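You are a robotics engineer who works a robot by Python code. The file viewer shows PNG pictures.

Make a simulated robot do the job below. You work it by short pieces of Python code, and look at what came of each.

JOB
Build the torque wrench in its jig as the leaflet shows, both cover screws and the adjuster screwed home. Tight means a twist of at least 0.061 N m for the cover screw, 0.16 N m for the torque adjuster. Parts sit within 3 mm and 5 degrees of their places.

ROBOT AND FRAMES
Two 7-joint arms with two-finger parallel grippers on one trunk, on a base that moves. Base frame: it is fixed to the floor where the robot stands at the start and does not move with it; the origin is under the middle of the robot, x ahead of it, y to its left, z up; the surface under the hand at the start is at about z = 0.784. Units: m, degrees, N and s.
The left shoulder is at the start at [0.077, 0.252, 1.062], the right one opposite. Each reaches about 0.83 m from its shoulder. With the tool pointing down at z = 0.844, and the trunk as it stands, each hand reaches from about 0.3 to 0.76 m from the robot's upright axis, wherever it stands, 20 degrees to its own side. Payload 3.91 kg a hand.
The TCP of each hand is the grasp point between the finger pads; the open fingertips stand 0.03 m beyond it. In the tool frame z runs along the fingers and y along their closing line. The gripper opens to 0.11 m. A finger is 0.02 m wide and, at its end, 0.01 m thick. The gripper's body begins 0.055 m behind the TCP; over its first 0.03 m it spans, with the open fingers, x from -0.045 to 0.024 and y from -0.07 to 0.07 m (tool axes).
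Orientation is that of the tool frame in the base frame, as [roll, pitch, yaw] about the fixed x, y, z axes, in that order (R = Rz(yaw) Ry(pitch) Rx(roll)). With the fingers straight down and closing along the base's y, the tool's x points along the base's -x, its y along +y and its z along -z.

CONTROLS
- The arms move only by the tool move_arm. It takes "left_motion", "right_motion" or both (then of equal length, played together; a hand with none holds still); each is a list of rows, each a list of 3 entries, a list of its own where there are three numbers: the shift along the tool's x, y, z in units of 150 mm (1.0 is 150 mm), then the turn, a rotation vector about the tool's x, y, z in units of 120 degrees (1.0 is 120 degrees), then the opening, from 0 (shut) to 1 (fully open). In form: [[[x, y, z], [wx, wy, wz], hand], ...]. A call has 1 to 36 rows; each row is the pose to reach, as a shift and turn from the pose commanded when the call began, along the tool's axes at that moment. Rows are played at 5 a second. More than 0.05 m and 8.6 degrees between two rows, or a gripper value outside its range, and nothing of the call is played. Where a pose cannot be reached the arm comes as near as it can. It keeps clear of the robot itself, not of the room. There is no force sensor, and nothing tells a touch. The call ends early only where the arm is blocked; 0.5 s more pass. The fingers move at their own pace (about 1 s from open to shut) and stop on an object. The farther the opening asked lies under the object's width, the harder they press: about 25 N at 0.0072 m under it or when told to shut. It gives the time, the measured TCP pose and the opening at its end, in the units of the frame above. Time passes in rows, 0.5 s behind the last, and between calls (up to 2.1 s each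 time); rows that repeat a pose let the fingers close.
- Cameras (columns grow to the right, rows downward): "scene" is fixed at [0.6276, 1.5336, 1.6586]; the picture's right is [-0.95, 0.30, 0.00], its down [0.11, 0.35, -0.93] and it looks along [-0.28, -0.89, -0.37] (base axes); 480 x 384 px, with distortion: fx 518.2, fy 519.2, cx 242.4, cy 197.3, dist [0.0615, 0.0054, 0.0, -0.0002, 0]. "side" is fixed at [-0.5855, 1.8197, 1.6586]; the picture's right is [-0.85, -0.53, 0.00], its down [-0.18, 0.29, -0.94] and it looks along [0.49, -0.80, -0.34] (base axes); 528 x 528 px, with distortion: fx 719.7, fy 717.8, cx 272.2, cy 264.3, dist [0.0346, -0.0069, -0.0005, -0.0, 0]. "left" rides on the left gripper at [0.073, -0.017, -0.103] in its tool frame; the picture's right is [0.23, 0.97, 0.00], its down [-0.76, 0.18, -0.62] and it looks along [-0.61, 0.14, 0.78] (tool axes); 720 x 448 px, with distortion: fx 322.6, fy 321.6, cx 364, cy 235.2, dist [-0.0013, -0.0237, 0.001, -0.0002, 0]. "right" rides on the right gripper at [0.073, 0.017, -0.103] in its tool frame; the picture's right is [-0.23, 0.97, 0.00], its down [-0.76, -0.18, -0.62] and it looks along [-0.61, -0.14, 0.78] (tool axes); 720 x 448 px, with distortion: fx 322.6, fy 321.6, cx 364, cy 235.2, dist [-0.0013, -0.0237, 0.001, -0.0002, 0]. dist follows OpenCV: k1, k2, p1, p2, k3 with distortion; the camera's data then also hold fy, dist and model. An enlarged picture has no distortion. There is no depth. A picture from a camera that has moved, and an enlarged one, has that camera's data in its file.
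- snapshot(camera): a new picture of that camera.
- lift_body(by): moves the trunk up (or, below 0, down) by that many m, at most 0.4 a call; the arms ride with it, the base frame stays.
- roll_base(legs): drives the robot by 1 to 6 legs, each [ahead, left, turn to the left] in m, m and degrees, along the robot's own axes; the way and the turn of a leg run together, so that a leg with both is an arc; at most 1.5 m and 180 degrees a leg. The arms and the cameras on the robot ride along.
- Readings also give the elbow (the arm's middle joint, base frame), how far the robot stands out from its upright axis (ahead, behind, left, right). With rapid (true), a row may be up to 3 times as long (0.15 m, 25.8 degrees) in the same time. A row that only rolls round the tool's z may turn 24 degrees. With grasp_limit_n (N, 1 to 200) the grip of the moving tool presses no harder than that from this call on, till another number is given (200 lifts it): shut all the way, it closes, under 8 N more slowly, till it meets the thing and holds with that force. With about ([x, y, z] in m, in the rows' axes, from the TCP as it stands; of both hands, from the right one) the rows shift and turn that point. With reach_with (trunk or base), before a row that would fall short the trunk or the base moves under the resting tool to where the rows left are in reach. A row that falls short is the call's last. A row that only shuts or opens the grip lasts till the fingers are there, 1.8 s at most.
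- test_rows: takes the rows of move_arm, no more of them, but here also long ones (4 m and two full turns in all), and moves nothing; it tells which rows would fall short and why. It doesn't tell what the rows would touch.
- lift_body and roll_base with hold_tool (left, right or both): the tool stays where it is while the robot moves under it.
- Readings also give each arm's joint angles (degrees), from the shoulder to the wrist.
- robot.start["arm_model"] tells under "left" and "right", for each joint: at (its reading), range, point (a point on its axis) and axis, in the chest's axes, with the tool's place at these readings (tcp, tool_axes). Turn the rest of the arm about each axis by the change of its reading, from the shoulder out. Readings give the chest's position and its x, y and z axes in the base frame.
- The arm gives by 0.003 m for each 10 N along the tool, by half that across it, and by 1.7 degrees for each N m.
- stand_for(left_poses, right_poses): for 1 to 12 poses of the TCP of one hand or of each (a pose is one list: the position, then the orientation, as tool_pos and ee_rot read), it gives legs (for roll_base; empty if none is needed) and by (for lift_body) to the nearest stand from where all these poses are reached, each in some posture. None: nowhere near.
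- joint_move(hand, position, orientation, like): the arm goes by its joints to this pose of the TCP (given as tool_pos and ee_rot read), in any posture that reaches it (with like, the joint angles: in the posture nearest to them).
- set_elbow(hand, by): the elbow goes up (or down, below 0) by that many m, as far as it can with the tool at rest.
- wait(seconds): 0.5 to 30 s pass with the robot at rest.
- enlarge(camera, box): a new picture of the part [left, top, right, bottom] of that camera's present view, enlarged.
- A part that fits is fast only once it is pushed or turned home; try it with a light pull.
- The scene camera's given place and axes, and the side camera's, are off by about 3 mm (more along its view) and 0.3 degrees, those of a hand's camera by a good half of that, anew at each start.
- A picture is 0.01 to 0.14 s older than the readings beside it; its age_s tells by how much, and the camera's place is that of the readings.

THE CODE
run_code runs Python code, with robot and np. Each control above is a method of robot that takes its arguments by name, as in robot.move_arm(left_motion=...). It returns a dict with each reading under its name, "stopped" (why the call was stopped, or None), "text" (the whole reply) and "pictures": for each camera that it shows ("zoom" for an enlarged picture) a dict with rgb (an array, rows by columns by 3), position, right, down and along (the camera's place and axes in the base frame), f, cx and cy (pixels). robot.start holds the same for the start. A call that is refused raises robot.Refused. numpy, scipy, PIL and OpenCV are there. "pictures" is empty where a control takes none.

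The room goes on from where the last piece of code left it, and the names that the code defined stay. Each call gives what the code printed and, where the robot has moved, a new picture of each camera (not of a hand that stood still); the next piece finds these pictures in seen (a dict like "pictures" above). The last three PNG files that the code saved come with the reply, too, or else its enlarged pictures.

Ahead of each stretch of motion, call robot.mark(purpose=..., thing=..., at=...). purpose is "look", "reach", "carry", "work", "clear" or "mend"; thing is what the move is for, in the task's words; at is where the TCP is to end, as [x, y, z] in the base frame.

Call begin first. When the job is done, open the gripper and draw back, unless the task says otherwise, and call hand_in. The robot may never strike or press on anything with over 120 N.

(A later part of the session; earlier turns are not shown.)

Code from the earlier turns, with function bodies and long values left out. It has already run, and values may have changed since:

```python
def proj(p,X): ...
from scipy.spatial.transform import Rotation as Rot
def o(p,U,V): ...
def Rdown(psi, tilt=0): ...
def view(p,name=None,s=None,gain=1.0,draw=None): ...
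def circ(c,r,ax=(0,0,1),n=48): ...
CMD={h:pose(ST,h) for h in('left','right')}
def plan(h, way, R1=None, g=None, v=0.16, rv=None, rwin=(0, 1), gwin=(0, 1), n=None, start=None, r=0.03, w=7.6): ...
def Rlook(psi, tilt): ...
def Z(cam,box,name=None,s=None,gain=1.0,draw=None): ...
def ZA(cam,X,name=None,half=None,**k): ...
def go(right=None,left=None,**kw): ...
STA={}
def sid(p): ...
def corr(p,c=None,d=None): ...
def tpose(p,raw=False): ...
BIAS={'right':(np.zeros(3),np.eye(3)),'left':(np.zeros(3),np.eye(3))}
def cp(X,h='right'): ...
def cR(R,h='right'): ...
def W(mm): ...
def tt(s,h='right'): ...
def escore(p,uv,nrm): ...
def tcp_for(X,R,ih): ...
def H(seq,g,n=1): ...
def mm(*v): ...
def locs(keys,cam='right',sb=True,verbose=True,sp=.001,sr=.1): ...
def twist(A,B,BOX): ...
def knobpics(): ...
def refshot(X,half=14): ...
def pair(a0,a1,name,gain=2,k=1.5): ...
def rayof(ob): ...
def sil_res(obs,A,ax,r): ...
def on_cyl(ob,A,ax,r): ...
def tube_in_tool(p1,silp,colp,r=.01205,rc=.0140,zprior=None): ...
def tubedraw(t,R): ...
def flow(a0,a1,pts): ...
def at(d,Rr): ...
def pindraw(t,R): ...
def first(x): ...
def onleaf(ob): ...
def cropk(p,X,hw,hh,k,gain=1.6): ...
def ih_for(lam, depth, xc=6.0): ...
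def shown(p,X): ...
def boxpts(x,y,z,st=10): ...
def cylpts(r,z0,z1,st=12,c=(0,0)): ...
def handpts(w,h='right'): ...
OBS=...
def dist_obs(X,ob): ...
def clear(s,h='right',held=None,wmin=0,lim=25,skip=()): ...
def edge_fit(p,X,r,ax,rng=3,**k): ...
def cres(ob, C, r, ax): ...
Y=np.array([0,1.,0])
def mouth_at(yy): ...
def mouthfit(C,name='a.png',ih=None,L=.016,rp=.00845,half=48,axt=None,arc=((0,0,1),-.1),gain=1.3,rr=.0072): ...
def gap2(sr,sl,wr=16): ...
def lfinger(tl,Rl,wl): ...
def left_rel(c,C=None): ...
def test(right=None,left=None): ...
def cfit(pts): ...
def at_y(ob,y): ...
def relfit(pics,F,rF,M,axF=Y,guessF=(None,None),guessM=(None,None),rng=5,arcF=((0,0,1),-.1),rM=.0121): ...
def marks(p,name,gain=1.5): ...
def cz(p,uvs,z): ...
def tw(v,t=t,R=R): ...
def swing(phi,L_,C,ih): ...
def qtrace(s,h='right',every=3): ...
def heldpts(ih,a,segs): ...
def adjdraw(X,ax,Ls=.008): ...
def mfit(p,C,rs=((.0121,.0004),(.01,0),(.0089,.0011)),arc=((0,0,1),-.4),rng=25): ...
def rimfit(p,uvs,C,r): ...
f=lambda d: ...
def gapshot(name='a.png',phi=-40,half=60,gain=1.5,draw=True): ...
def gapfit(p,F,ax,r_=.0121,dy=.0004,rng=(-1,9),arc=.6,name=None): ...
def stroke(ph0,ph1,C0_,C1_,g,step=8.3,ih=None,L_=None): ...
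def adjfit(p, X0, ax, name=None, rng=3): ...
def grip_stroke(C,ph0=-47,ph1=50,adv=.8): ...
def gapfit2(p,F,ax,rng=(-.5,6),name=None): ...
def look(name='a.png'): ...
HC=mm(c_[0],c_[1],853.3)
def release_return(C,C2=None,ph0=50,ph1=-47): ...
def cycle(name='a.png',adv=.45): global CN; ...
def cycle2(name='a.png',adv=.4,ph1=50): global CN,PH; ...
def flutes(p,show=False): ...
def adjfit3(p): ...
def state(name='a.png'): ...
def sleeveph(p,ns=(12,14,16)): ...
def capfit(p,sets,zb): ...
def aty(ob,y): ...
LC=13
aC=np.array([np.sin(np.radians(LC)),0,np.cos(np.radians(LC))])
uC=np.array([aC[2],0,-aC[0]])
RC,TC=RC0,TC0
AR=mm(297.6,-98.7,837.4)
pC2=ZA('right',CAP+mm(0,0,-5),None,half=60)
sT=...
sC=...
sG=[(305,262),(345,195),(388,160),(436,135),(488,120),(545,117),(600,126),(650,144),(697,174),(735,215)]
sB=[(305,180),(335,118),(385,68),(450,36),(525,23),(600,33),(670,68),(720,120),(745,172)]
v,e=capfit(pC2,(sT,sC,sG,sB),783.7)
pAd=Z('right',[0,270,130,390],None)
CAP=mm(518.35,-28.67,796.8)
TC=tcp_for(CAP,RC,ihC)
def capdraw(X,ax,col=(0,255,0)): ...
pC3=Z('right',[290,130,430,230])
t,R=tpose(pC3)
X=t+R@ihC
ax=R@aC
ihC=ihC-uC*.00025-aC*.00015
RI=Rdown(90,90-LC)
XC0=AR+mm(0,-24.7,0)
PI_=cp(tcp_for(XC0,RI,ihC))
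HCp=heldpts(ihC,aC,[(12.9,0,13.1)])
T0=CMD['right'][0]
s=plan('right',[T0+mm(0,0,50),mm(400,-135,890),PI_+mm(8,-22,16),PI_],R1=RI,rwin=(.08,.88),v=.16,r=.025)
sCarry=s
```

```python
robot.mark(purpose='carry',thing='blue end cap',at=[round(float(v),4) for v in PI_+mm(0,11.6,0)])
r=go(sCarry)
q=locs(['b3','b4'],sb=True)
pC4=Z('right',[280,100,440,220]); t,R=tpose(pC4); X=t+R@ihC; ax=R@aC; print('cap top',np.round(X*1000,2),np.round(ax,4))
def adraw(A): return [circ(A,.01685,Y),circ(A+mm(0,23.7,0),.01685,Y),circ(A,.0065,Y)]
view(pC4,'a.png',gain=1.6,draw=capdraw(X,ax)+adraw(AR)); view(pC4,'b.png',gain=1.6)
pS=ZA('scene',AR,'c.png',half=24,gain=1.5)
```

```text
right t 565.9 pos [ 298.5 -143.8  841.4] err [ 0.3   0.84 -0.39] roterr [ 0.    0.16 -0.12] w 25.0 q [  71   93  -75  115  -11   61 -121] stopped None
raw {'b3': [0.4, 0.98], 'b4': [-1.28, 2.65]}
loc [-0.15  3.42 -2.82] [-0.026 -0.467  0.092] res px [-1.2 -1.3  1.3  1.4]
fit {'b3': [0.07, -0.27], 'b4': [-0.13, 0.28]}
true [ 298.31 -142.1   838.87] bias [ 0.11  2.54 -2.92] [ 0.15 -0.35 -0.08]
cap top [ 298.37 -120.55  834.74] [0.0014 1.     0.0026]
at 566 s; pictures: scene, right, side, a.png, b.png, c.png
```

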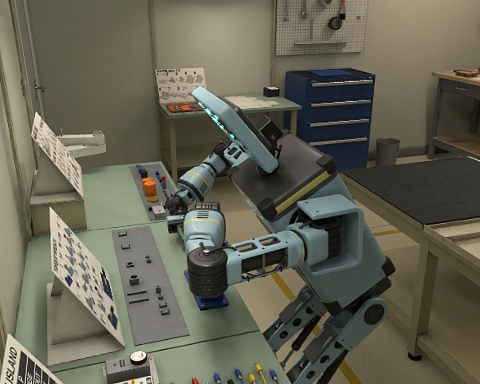

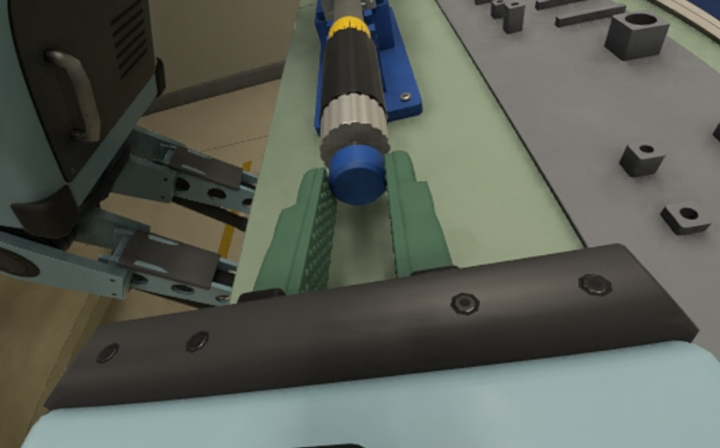

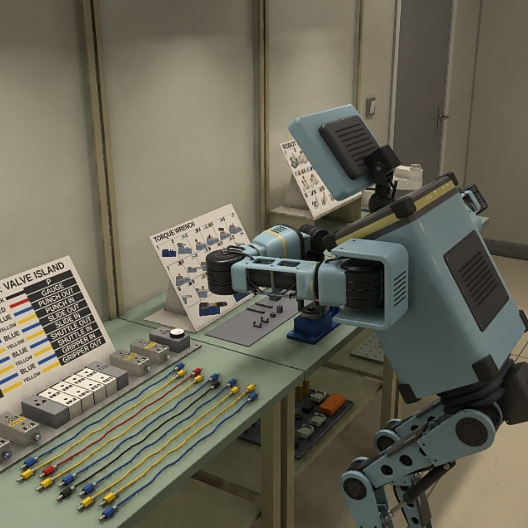

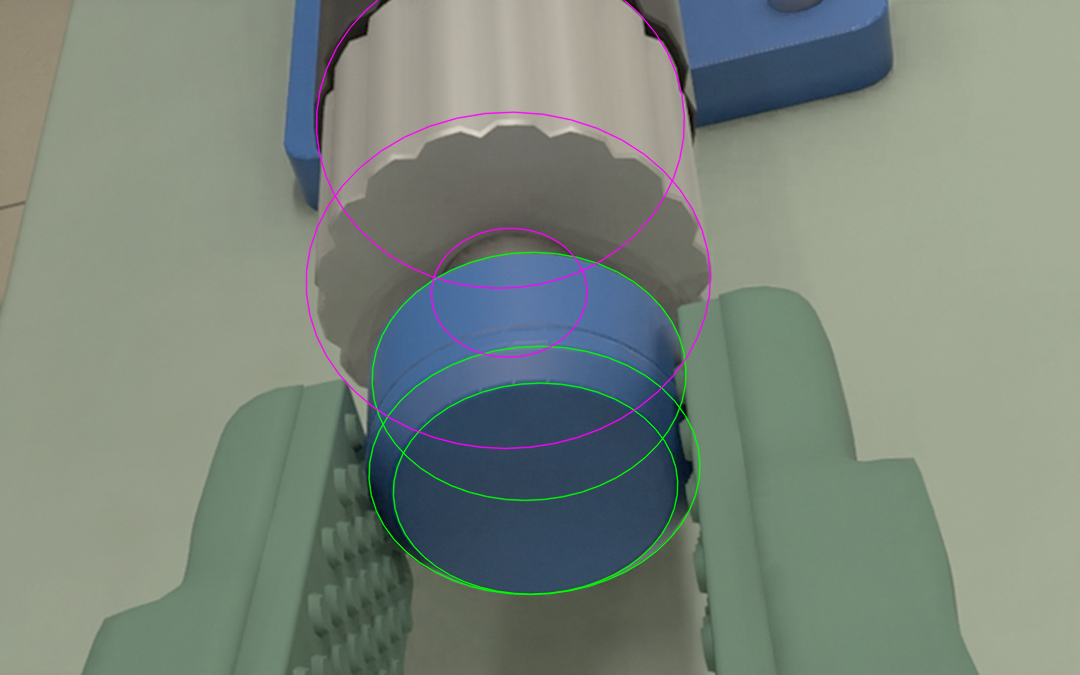

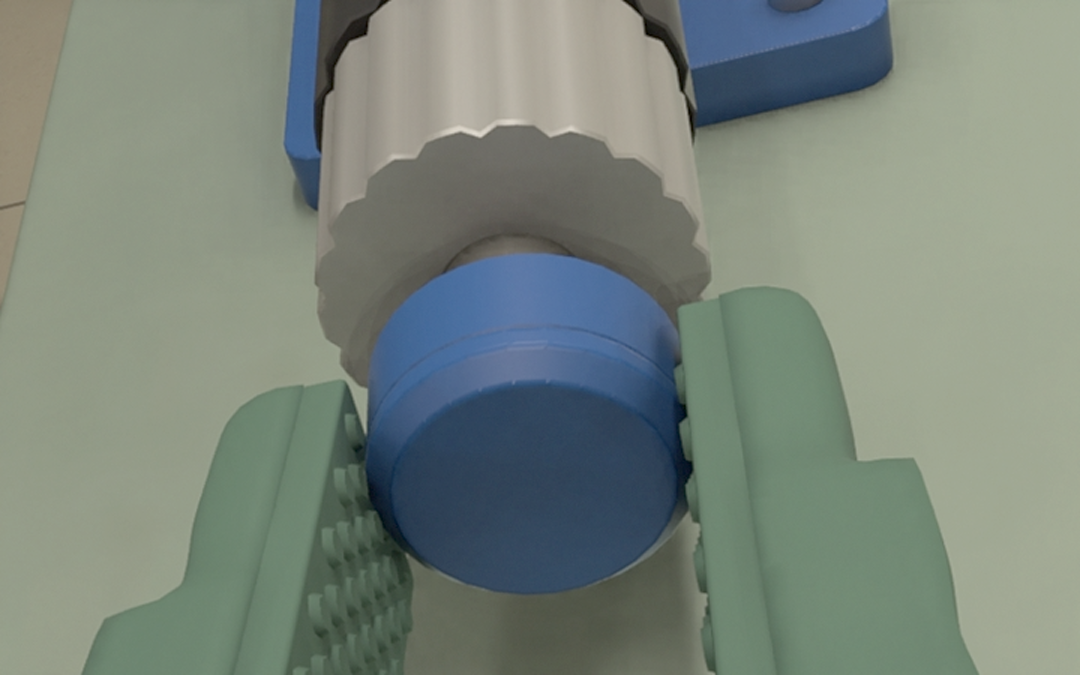

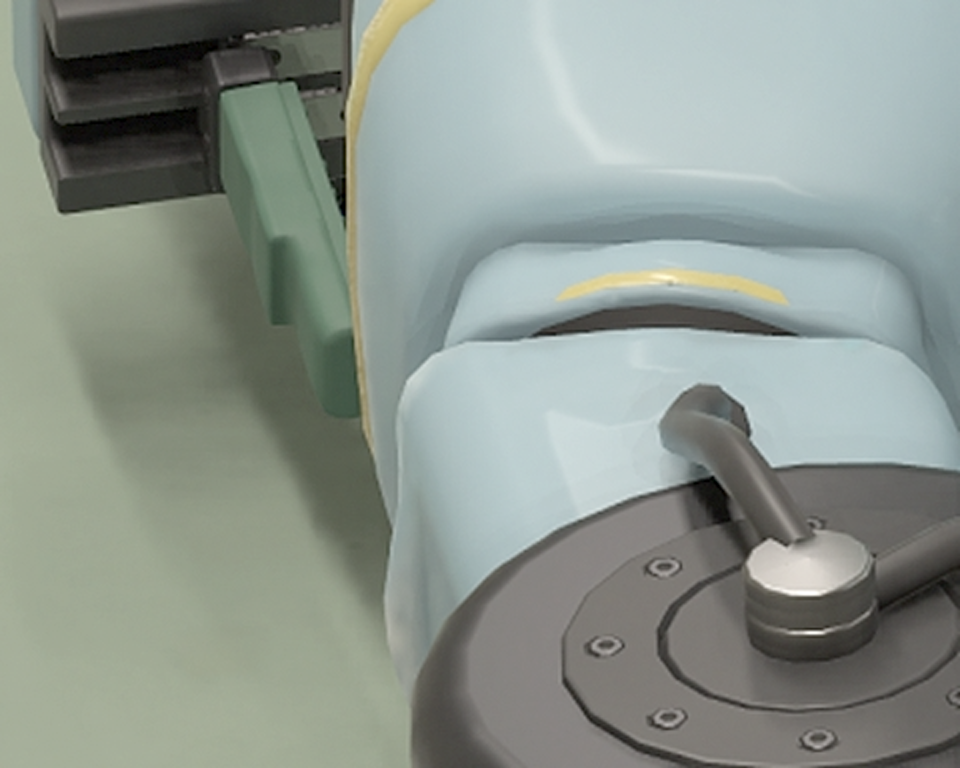

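```python
STA.pop(sid(q),None)
t,R=tpose(pC4); print('raw bias',np.round((t-CMD['right'][0])*1000,2))
q=locs(['b3','gstand'],sb=True)
t,R=tpose(pC4); X=t+R@ihC; ax=R@aC; print('cap top',np.round(X*1000,2),np.round(ax,4))
# crest points of the adjuster's rear rim as shown
rim=[(340,356),(321,318),(315,275),(327,232),(352,197),(388,161),(440,134),(510,120),(580,128),(637,155),(678,196),(704,243),(711,275),(705,297)]
for y in (-.0997,-.0987,-.0977):
    obs=[o(pC4,*uv) for uv in rim]; P=np.array([aty(ob_,y) for ob_ in obs])[:,[0,2]]; c_,r_=cfit(P); print(y,np.round(c_,2),round(r_,2))
view(pC4,'a.png',gain=1.6,draw=capdraw(X,ax)+adraw(AR))
```

```text
raw bias [ 0.26 -0.88 -0.09]
raw {'b3': [0.4, 0.98], 'gstand': [1.61, 1.25]}
loc [-0.24  0.35 -0.68] [-0.017  0.021  0.024] res px [ 0.1 -0.  -0.1  0. ]
fit {'b3': [-0.01, 0.0], 'gstand': [0.01, -0.0]}
true [ 298.22 -145.17  841.01] bias [ 0.02 -0.53 -0.77] [ 0.16  0.14 -0.15]
cap top [ 298.27 -123.62  836.89] [0.0026 1.     0.0028]
-0.0997 [297.62 837.75] 16.57
-0.0987 [297.47 837.02] 16.7
-0.0977 [297.32 836.29] 16.83
at 566 s; pictures: a.png
```

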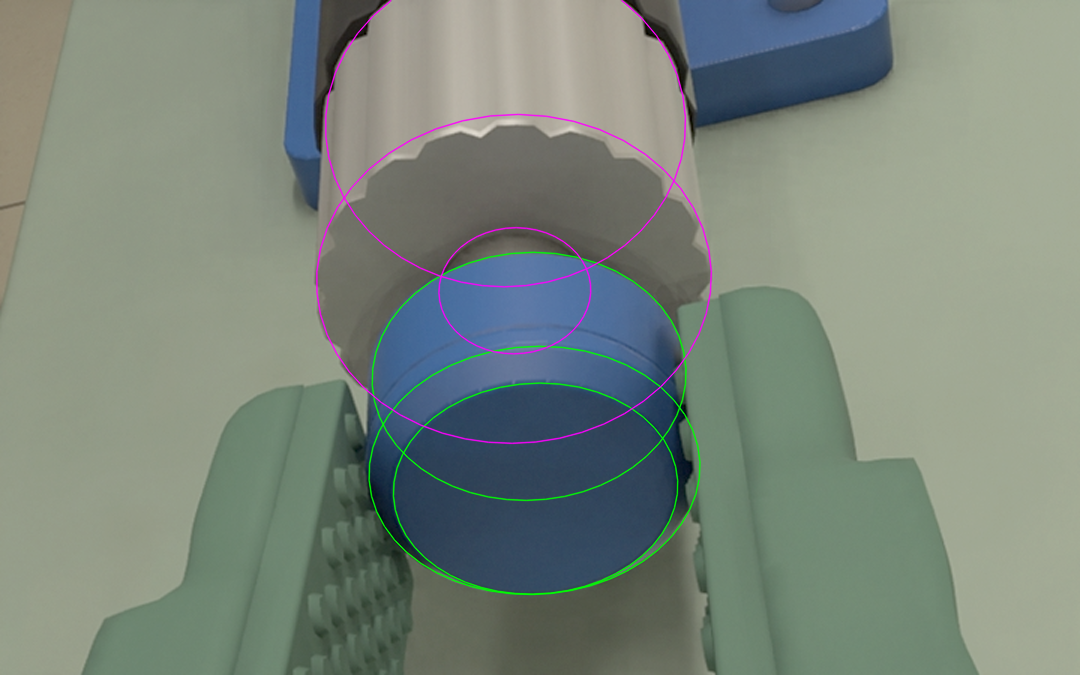

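```python
P0,R0=CMD['right']
s=[(P0+mm(*d_),R0,0) for d_ in ((-.6,1.6,0),(-.7,3.6,0),(-.7,5.2,0),(-.7,6.7,0),(-.7,8,0))]
r=go(s); PC0=P0+mm(-.7,0,0)
def caplook(name='a.png',name2=None):
    p=Z('right',[280,100,440,220]); t,R=tpose(p); X=t+R@ihC; ax=R@aC
    Fc=X+ax*.0131; best=None; q=corr(p); up=R@uC; sd=np.cross(ax,up); th=np.linspace(-1.75,1.75,91)
    # adjuster's rear rim on the cap's axis: gap and side offset
    uv=proj(q,Fc+.0165*(np.cos(th)[:,None]*up+np.sin(th)[:,None]*sd)); out=[]
    G=np.arange(-1,13,.1); L=np.arange(-2,2.01,.1); sc=np.zeros((len(G),len(L)))
    for i,g in enumerate(G):
        pts=Fc+ax*g/1000+.0165*(np.cos(th)[:,None]*up+np.sin(th)[:,None]*sd); uv=proj(q,pts); J=proj(q,pts+sd*.001)-uv
        tg=np.gradient(uv,axis=0); n=np.c_[tg[:,1],-tg[:,0]]; n/=np.linalg.norm(n,axis=1)[:,None]
        sc[i]=escore(p,uv[None]+L[:,None,None]*J[None],n[None])
    i,j=np.unravel_index(sc.argmax(),sc.shape); A=Fc+ax*G[i]/1000+sd*L[j]/1000
    print('gap %.1f side %.1f score %.2f'%(G[i],L[j],sc.max()),np.round(sd,2))
    view(p,name,gain=1.6,draw=capdraw(X,ax)+[circ(A,.0167,ax)])
    if name2: view(p,name2,gain=1.6)
    return p
pC5=caplook('a.png','b.png')
```

```text
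right t 567.1 pos [ 298.5 -137.4  841.7] err [ 1.   -0.76 -0.09] roterr [ 0.1   0.2  -0.02] w 25.0 q [  71   93  -75  116  -11   60 -121] stopped None
gap 5.2 side -0.2 score 3.55 [ 1. -0. -0.]
at 567 s; pictures: scene, right, side, a.png, b.png
```

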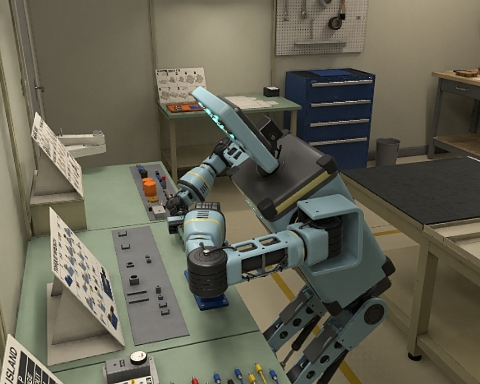

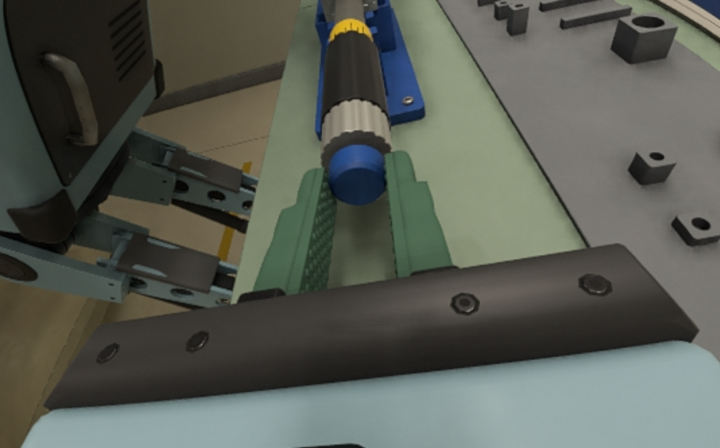

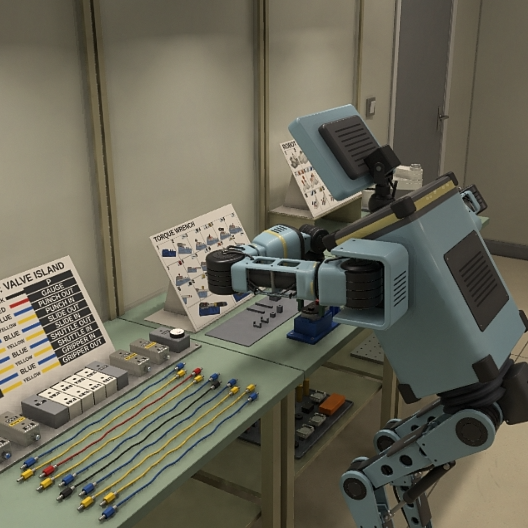

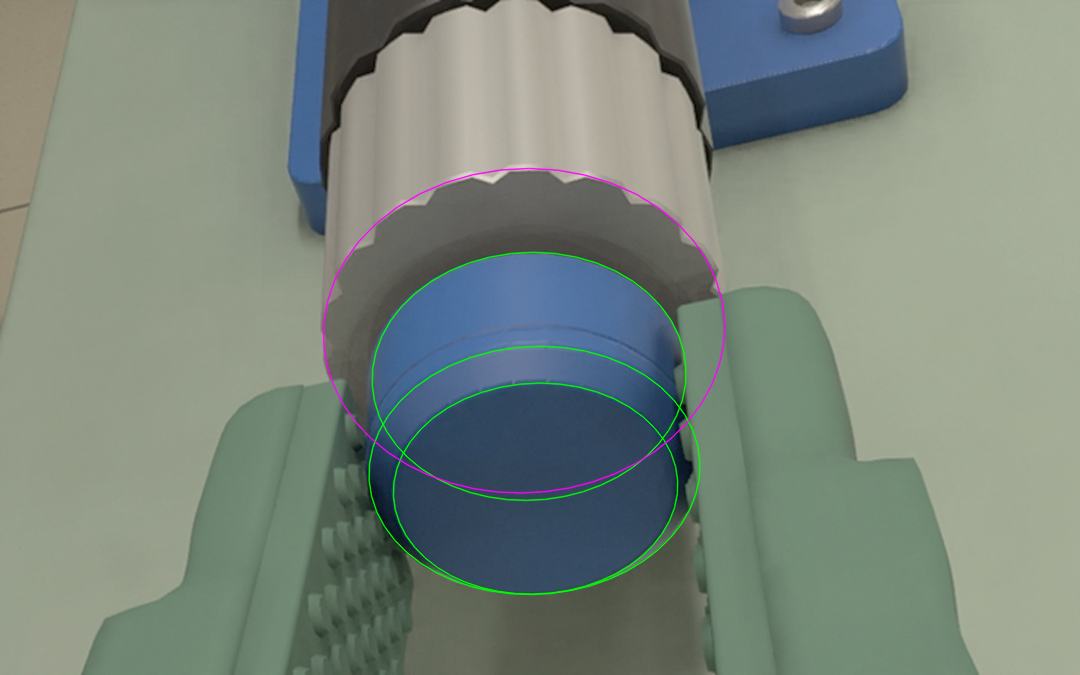

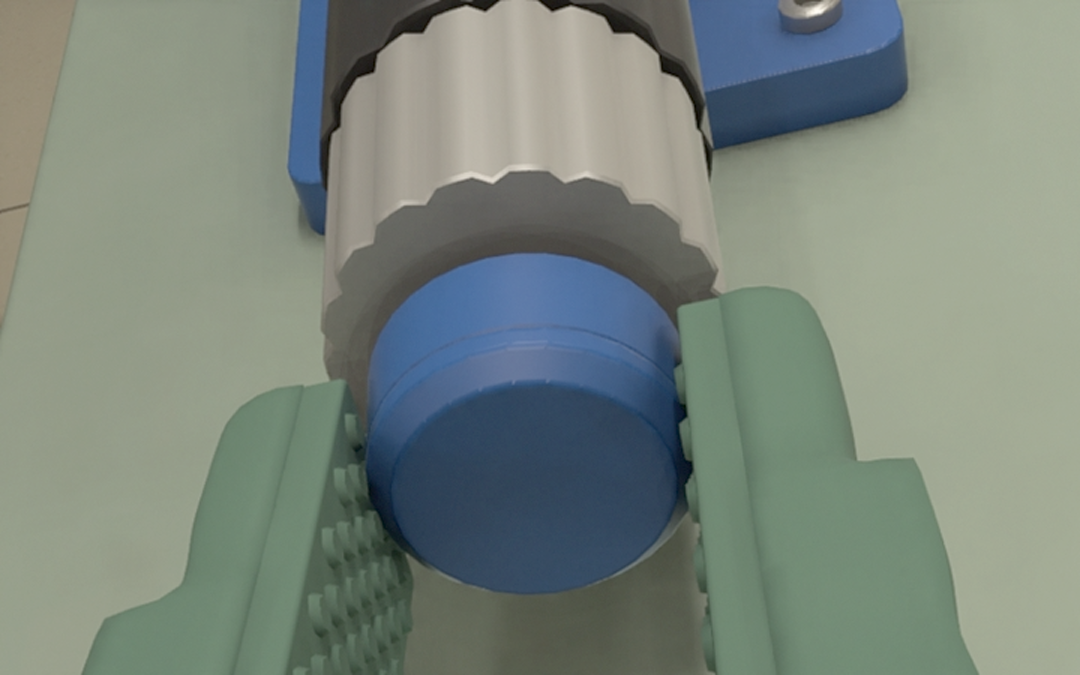

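```python
robot.mark(purpose='work',thing='blue end cap',at=[round(float(v),4) for v in PC0+mm(0,13,0)])
s=[(PC0+mm(0,d_,0),R0,0) for d_ in (9.5,11.5,13.5,15,16.5)]
r=go(s)
pC6=caplook('a.png','b.png')
```

```text
right t 568.5 pos [ 298.3 -133.3  840.6] err [ 0.8  -5.16 -1.19] roterr [-0.2   0.16 -0.32] w 25.0 q [  70   93  -75  117  -11   58 -121] stopped None
gap 1.3 side 0.2 score 3.50 [ 1. -0. -0.]
at 568 s; pictures: scene, right, side, a.png, b.png
```

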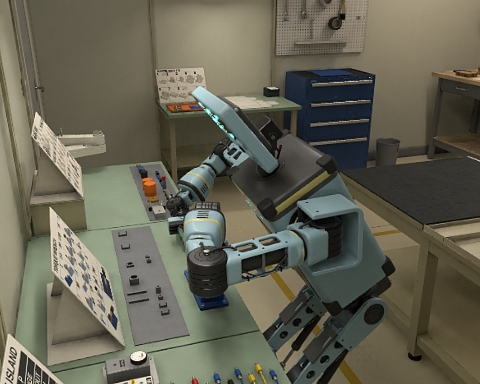

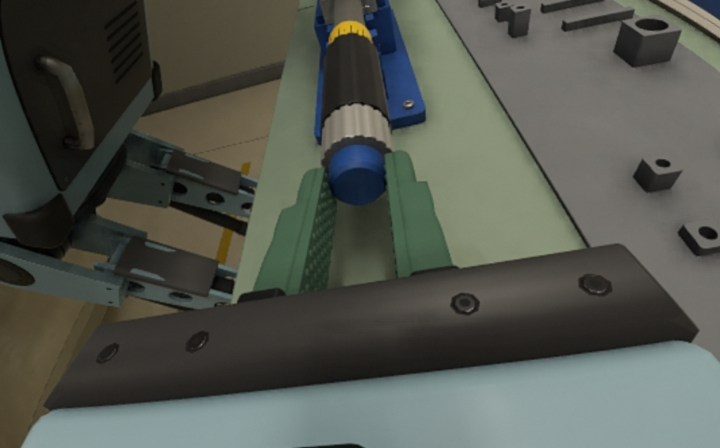

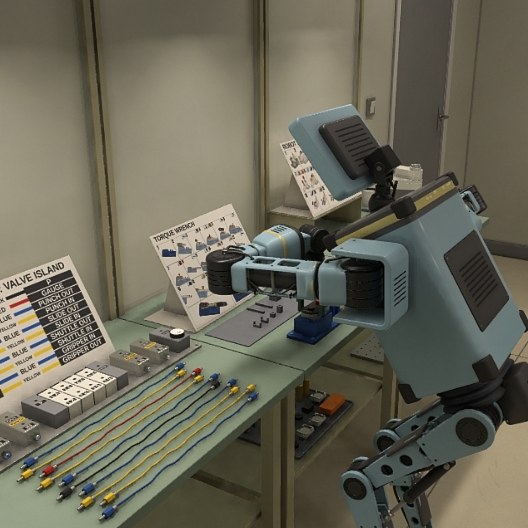

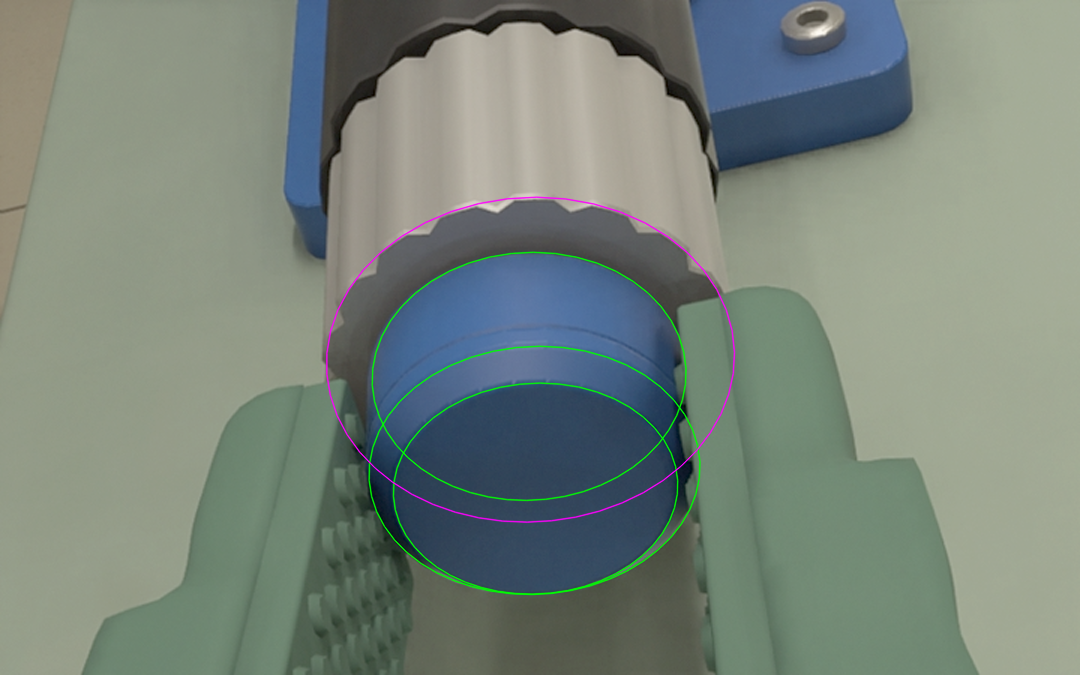

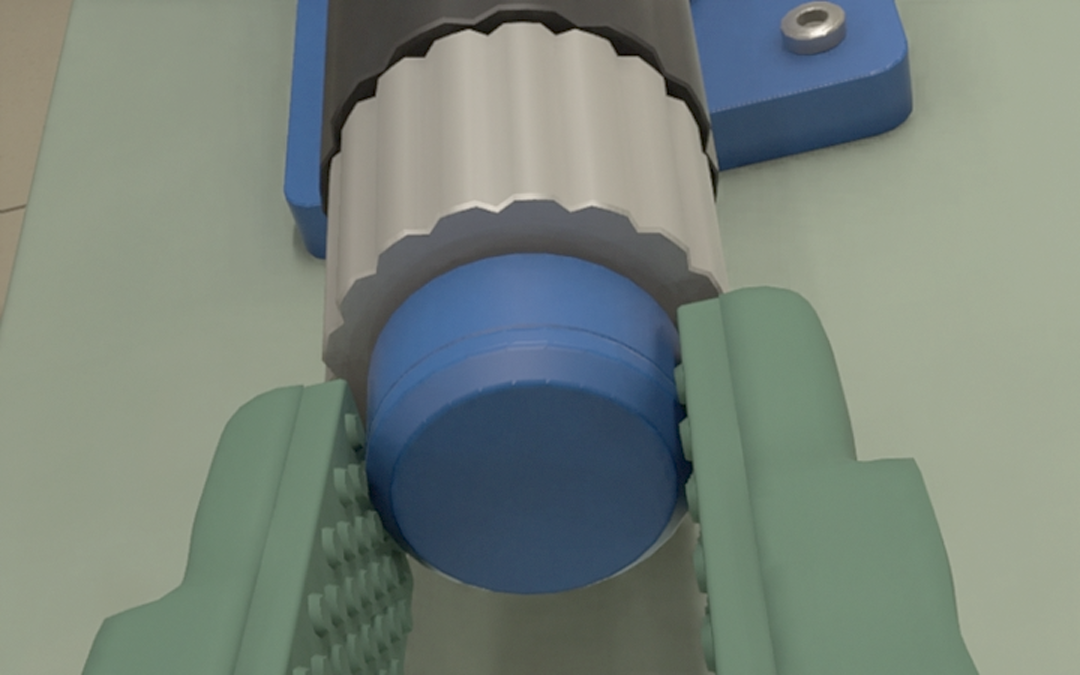

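```python
s=[(PC0+mm(0,d_,0),R0,0) for d_ in (18,19.5,20.5)]
r=go(s)
pC7=caplook('a.png','b.png')
```

```text
right t 569.2 pos [ 298.3 -130.7  841. ] err [ 0.8  -6.56 -0.79] roterr [-0.2   0.16 -0.32] w 25.0 q [  70   93  -74  117  -12   58 -120] stopped None
gap 0.3 side -0.2 score 3.42 [ 1. -0. -0.]
at 569 s; pictures: scene, side, a.png, b.png
```

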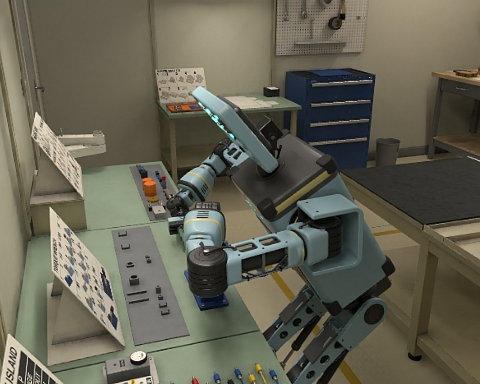

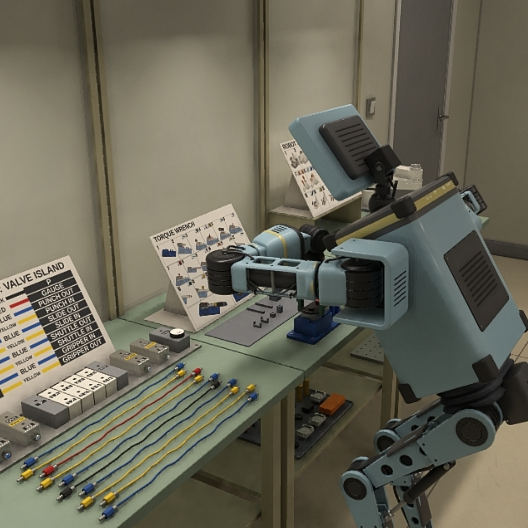

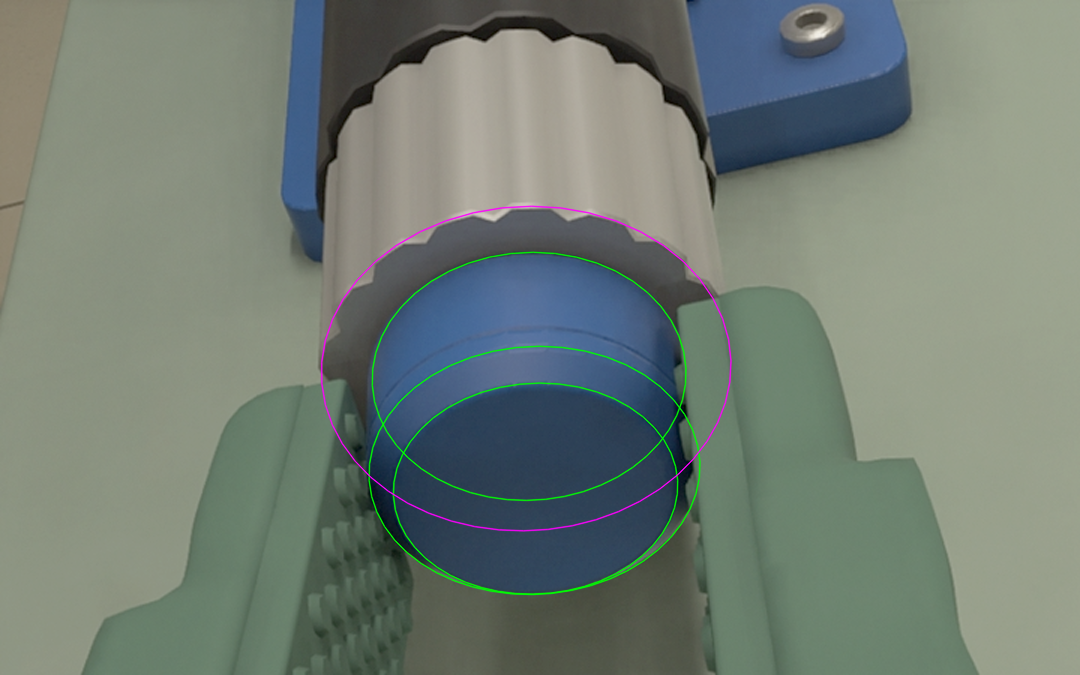

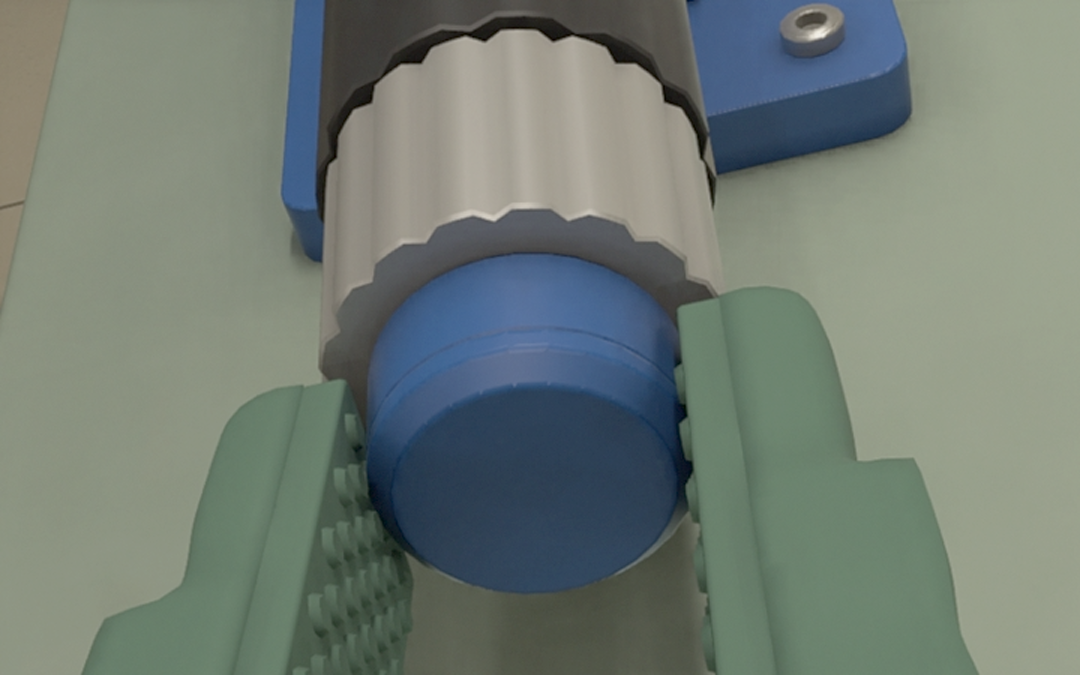

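```python
s=[(PC0+mm(0,d_,0),R0,0) for d_ in (21.8,21.8,17,13.2,11.2,9.6)]
r=go(s)
pC8=caplook('a.png','b.png')
pl8=ZA('left',HC,'c.png',half=150,gain=1.4)
```

```text
right t 570.6 pos [ 298.8 -132.5  842.1] err [1.3  2.54 0.31] roterr [ 0.1   0.13 -0.22] w 25.0 q [  70   93  -74  116  -11   59 -121] stopped None
gap 0.2 side -0.2 score 3.48 [ 1. -0. -0.]
at 571 s; pictures: scene, side, a.png, b.png, c.png
```

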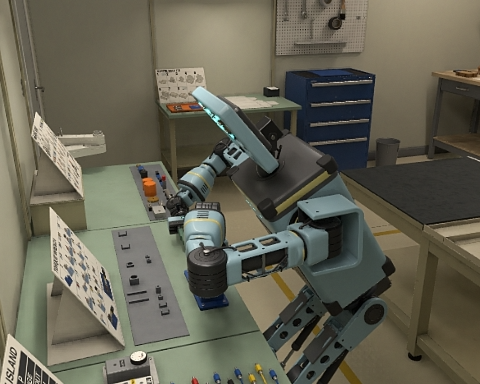

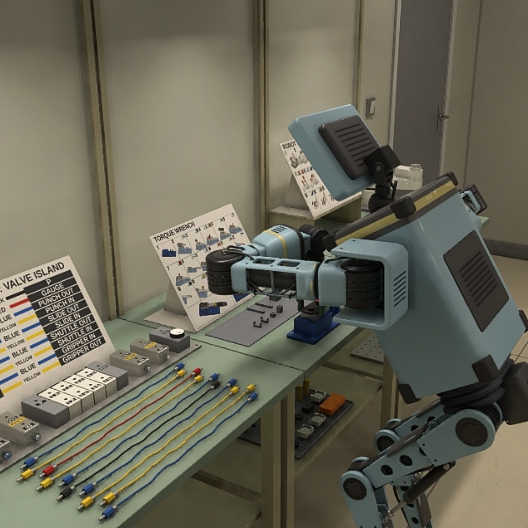

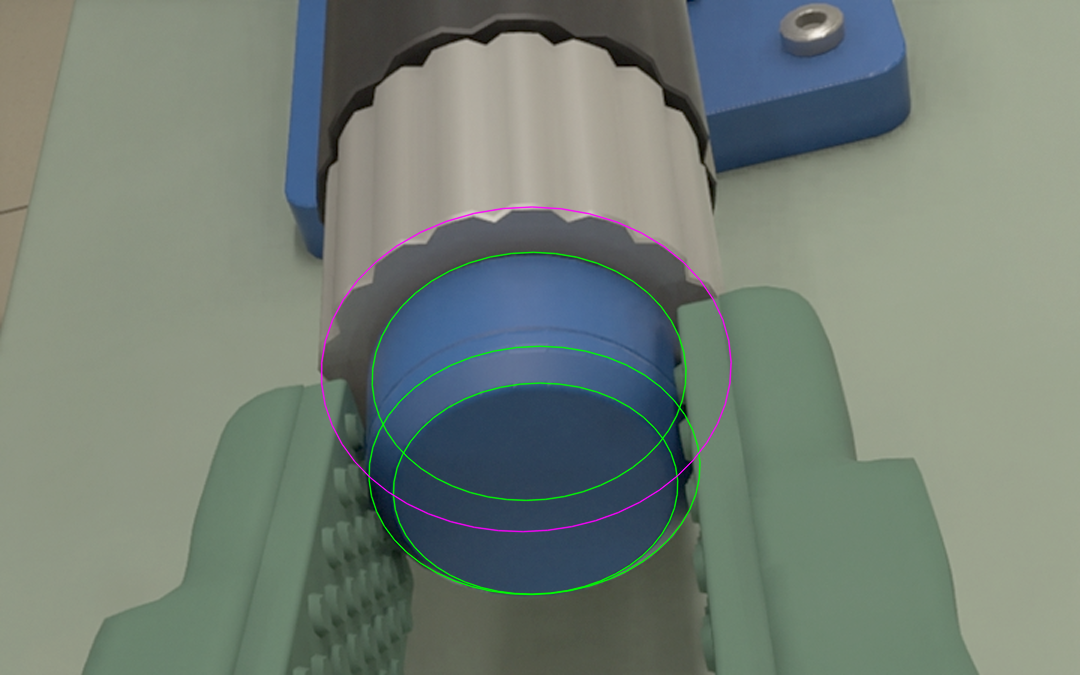

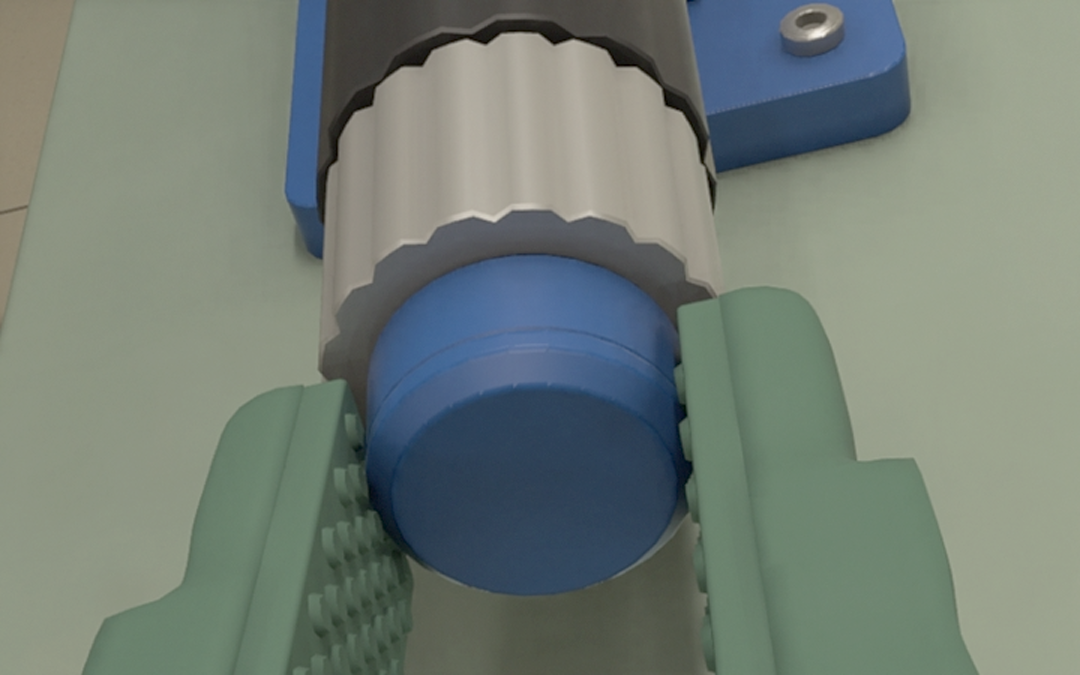

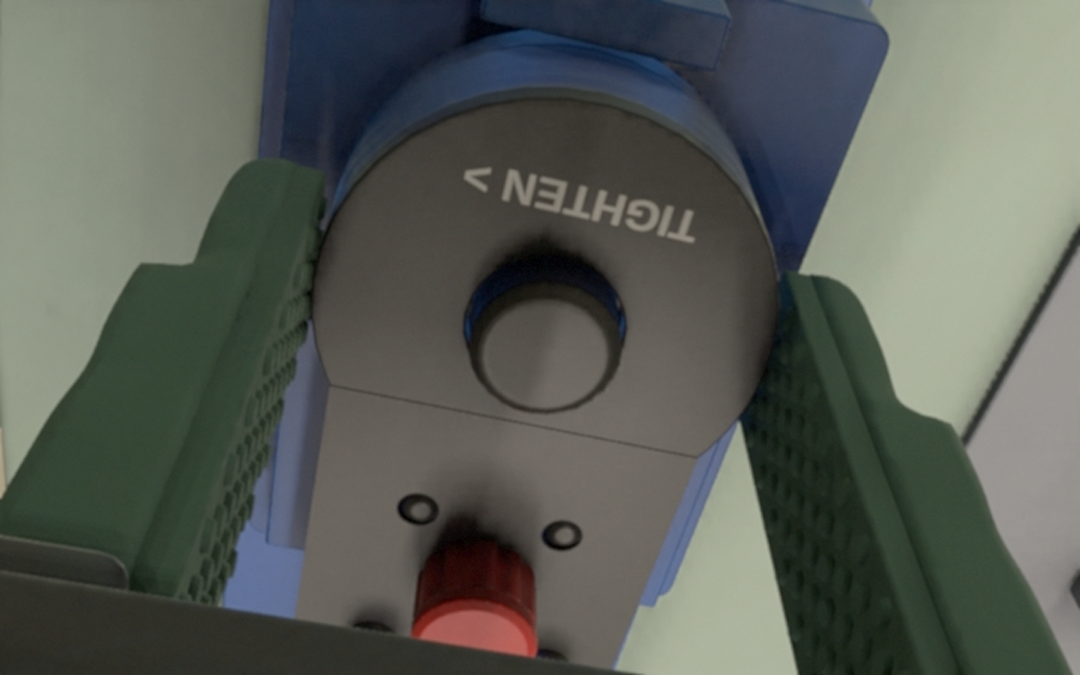

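```python
q=locs(['b3','gstand'],sb=False)
t,R=tpose(q); X=t+R@ihC; print('cap top',np.round(X*1000,2),'bias',np.round((t-CMD['right'][0])*1000,2),np.round(CMD['right'][0]*1000,2))
pz=Z('right',[290,0,440,95],'a.png',gain=1.5)
```

```text
raw {'b3': [-0.36, 2.29], 'gstand': [0.79, 2.68]}
loc [ 0.37 -0.96 -0.69] [-0.023  0.01  -0.035] res px [-0.   0.   0.1  0.1]
fit {'b3': [0.0, 0.01], 'gstand': [0.0, 0.01]}
cap top [ 297.33 -112.15  837.6 ] bias [-0.27  1.35 -0.03] [ 297.5  -135.04  841.79]
at 571 s; pictures: a.png
```

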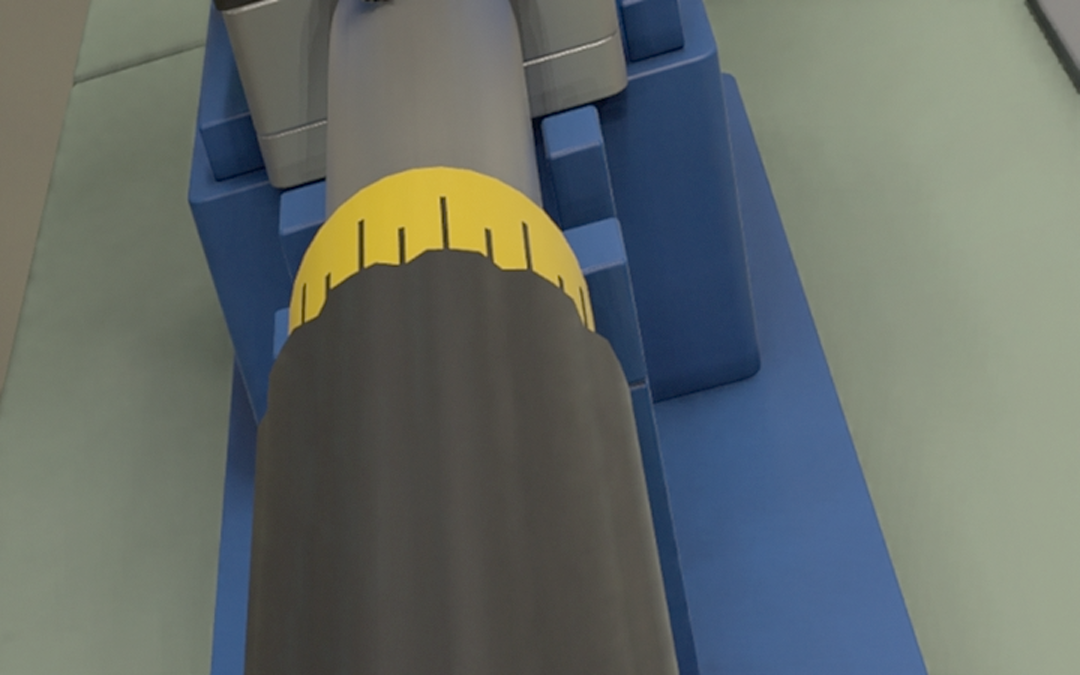

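```python
Pn=PC0+mm(1.8,12.3,-.2)
sr0=[(PC0+mm(1.0,11.2,-.1),R0,0),(Pn,R0,0),(Pn,R0,W(40))]
sl0=[(*CMD['left'],0),(*CMD['left'],0),(*CMD['left'],W(72))]
n=15
sr=plan('right',[Pn+mm(0,-38,8),mm(320,-205,945)],R1=Rdown(90,58),g=W(60),gwin=(.3,.9),rwin=(.3,1),n=n,start=sr0[-1],r=.02)
sl=plan('left',[CMD['left'][0]+mm(0,0,70),mm(335,400,968),mm(305,480,980)],R1=Rlook(90,22),rwin=(.3,1),n=n,start=sl0[-1],r=.02)
SR,SL=sr0+sr,sl0+sl
OBS['tube']=('box',280,317,-112,117,857)
print(test(SR,SL)); clear(sr[1:],lim=20); clear(sl,'left',lim=20); qtrace(SL,'left',5)
for a in sl[:5]: print(np.round(a[0]*1000,1))
for a in sr[:5]: print(np.round(a[0]*1000,1))
```

```text
True
{('fing', 'tube'): (0.7, 0)}
{('fing', 'jig'): (0.1, 0)}
0 [304. 184. 875.] [119.  15. -87. 124.  89. -93.  19.] 0.0
5 [304. 184. 932.] [124.  15. -81. 124.  97. -97.  19.] 0.0
10 [323. 317. 959.] [121.  45. -71. 135. 103. -96.   1.] 0.0
15 [315. 454. 976.] [114.  80. -61. 136. 115. -89. -32.] 0.0
17 [305. 480. 980.] [113.  87. -61. 135. 119. -88. -39.] 0.0
[303.8 183.5 882.1]
[303.8 183.5 903.4]
[303.9 184.2 931.7]
[306.9 204.9 947.3]
[310.9 232.9 950.2]
[ 299.3 -135.   842.1]
[ 299.3 -142.8  843.8]
[ 299.3 -153.3  846. ]
[ 299.8 -163.1  850.1]
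[ 301.  -171.   857.1]
at 571 s; pictures: scene, side
```

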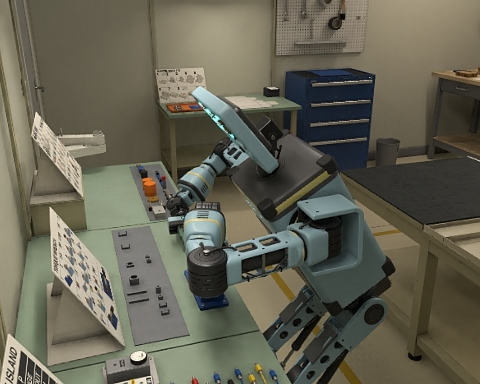

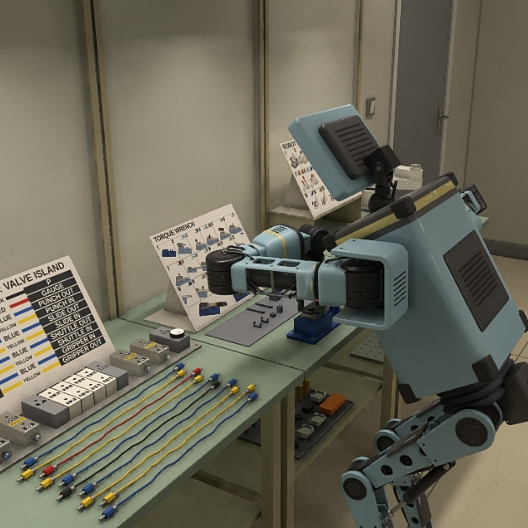

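```python
robot.mark(purpose='clear',thing='torque wrench',at=[0.32,-0.205,0.945])
r=go(SR,SL)
pF1=ZA('scene',mm(299,50,845),'a.png',half=42,gain=1.4)
pF2=ZA('right',mm(299,-20,840),'b.png',half=130,gain=1.4)
pF3=ZA('scene',mm(299,160,845),'c.png',half=22,gain=1.4)
```

```text
right t 574.8 pos [ 320.4 -206.6  944.7] err [ 0.4 -1.6 -0.3] roterr [-0.3  -0.05 -0.08] w 59.8 q [ 81 103 -59 115 -26  72 -93] stopped None
left t 574.8 pos [301.6 476.8 981.3] err [-3.4 -3.2  1.3] roterr [ 0.3  -0.19  0.07] w 71.9 q [111  87 -57 136 119 -88 -38] stopped None
at 575 s; pictures: scene, right, left, side, a.png, b.png, c.png
```

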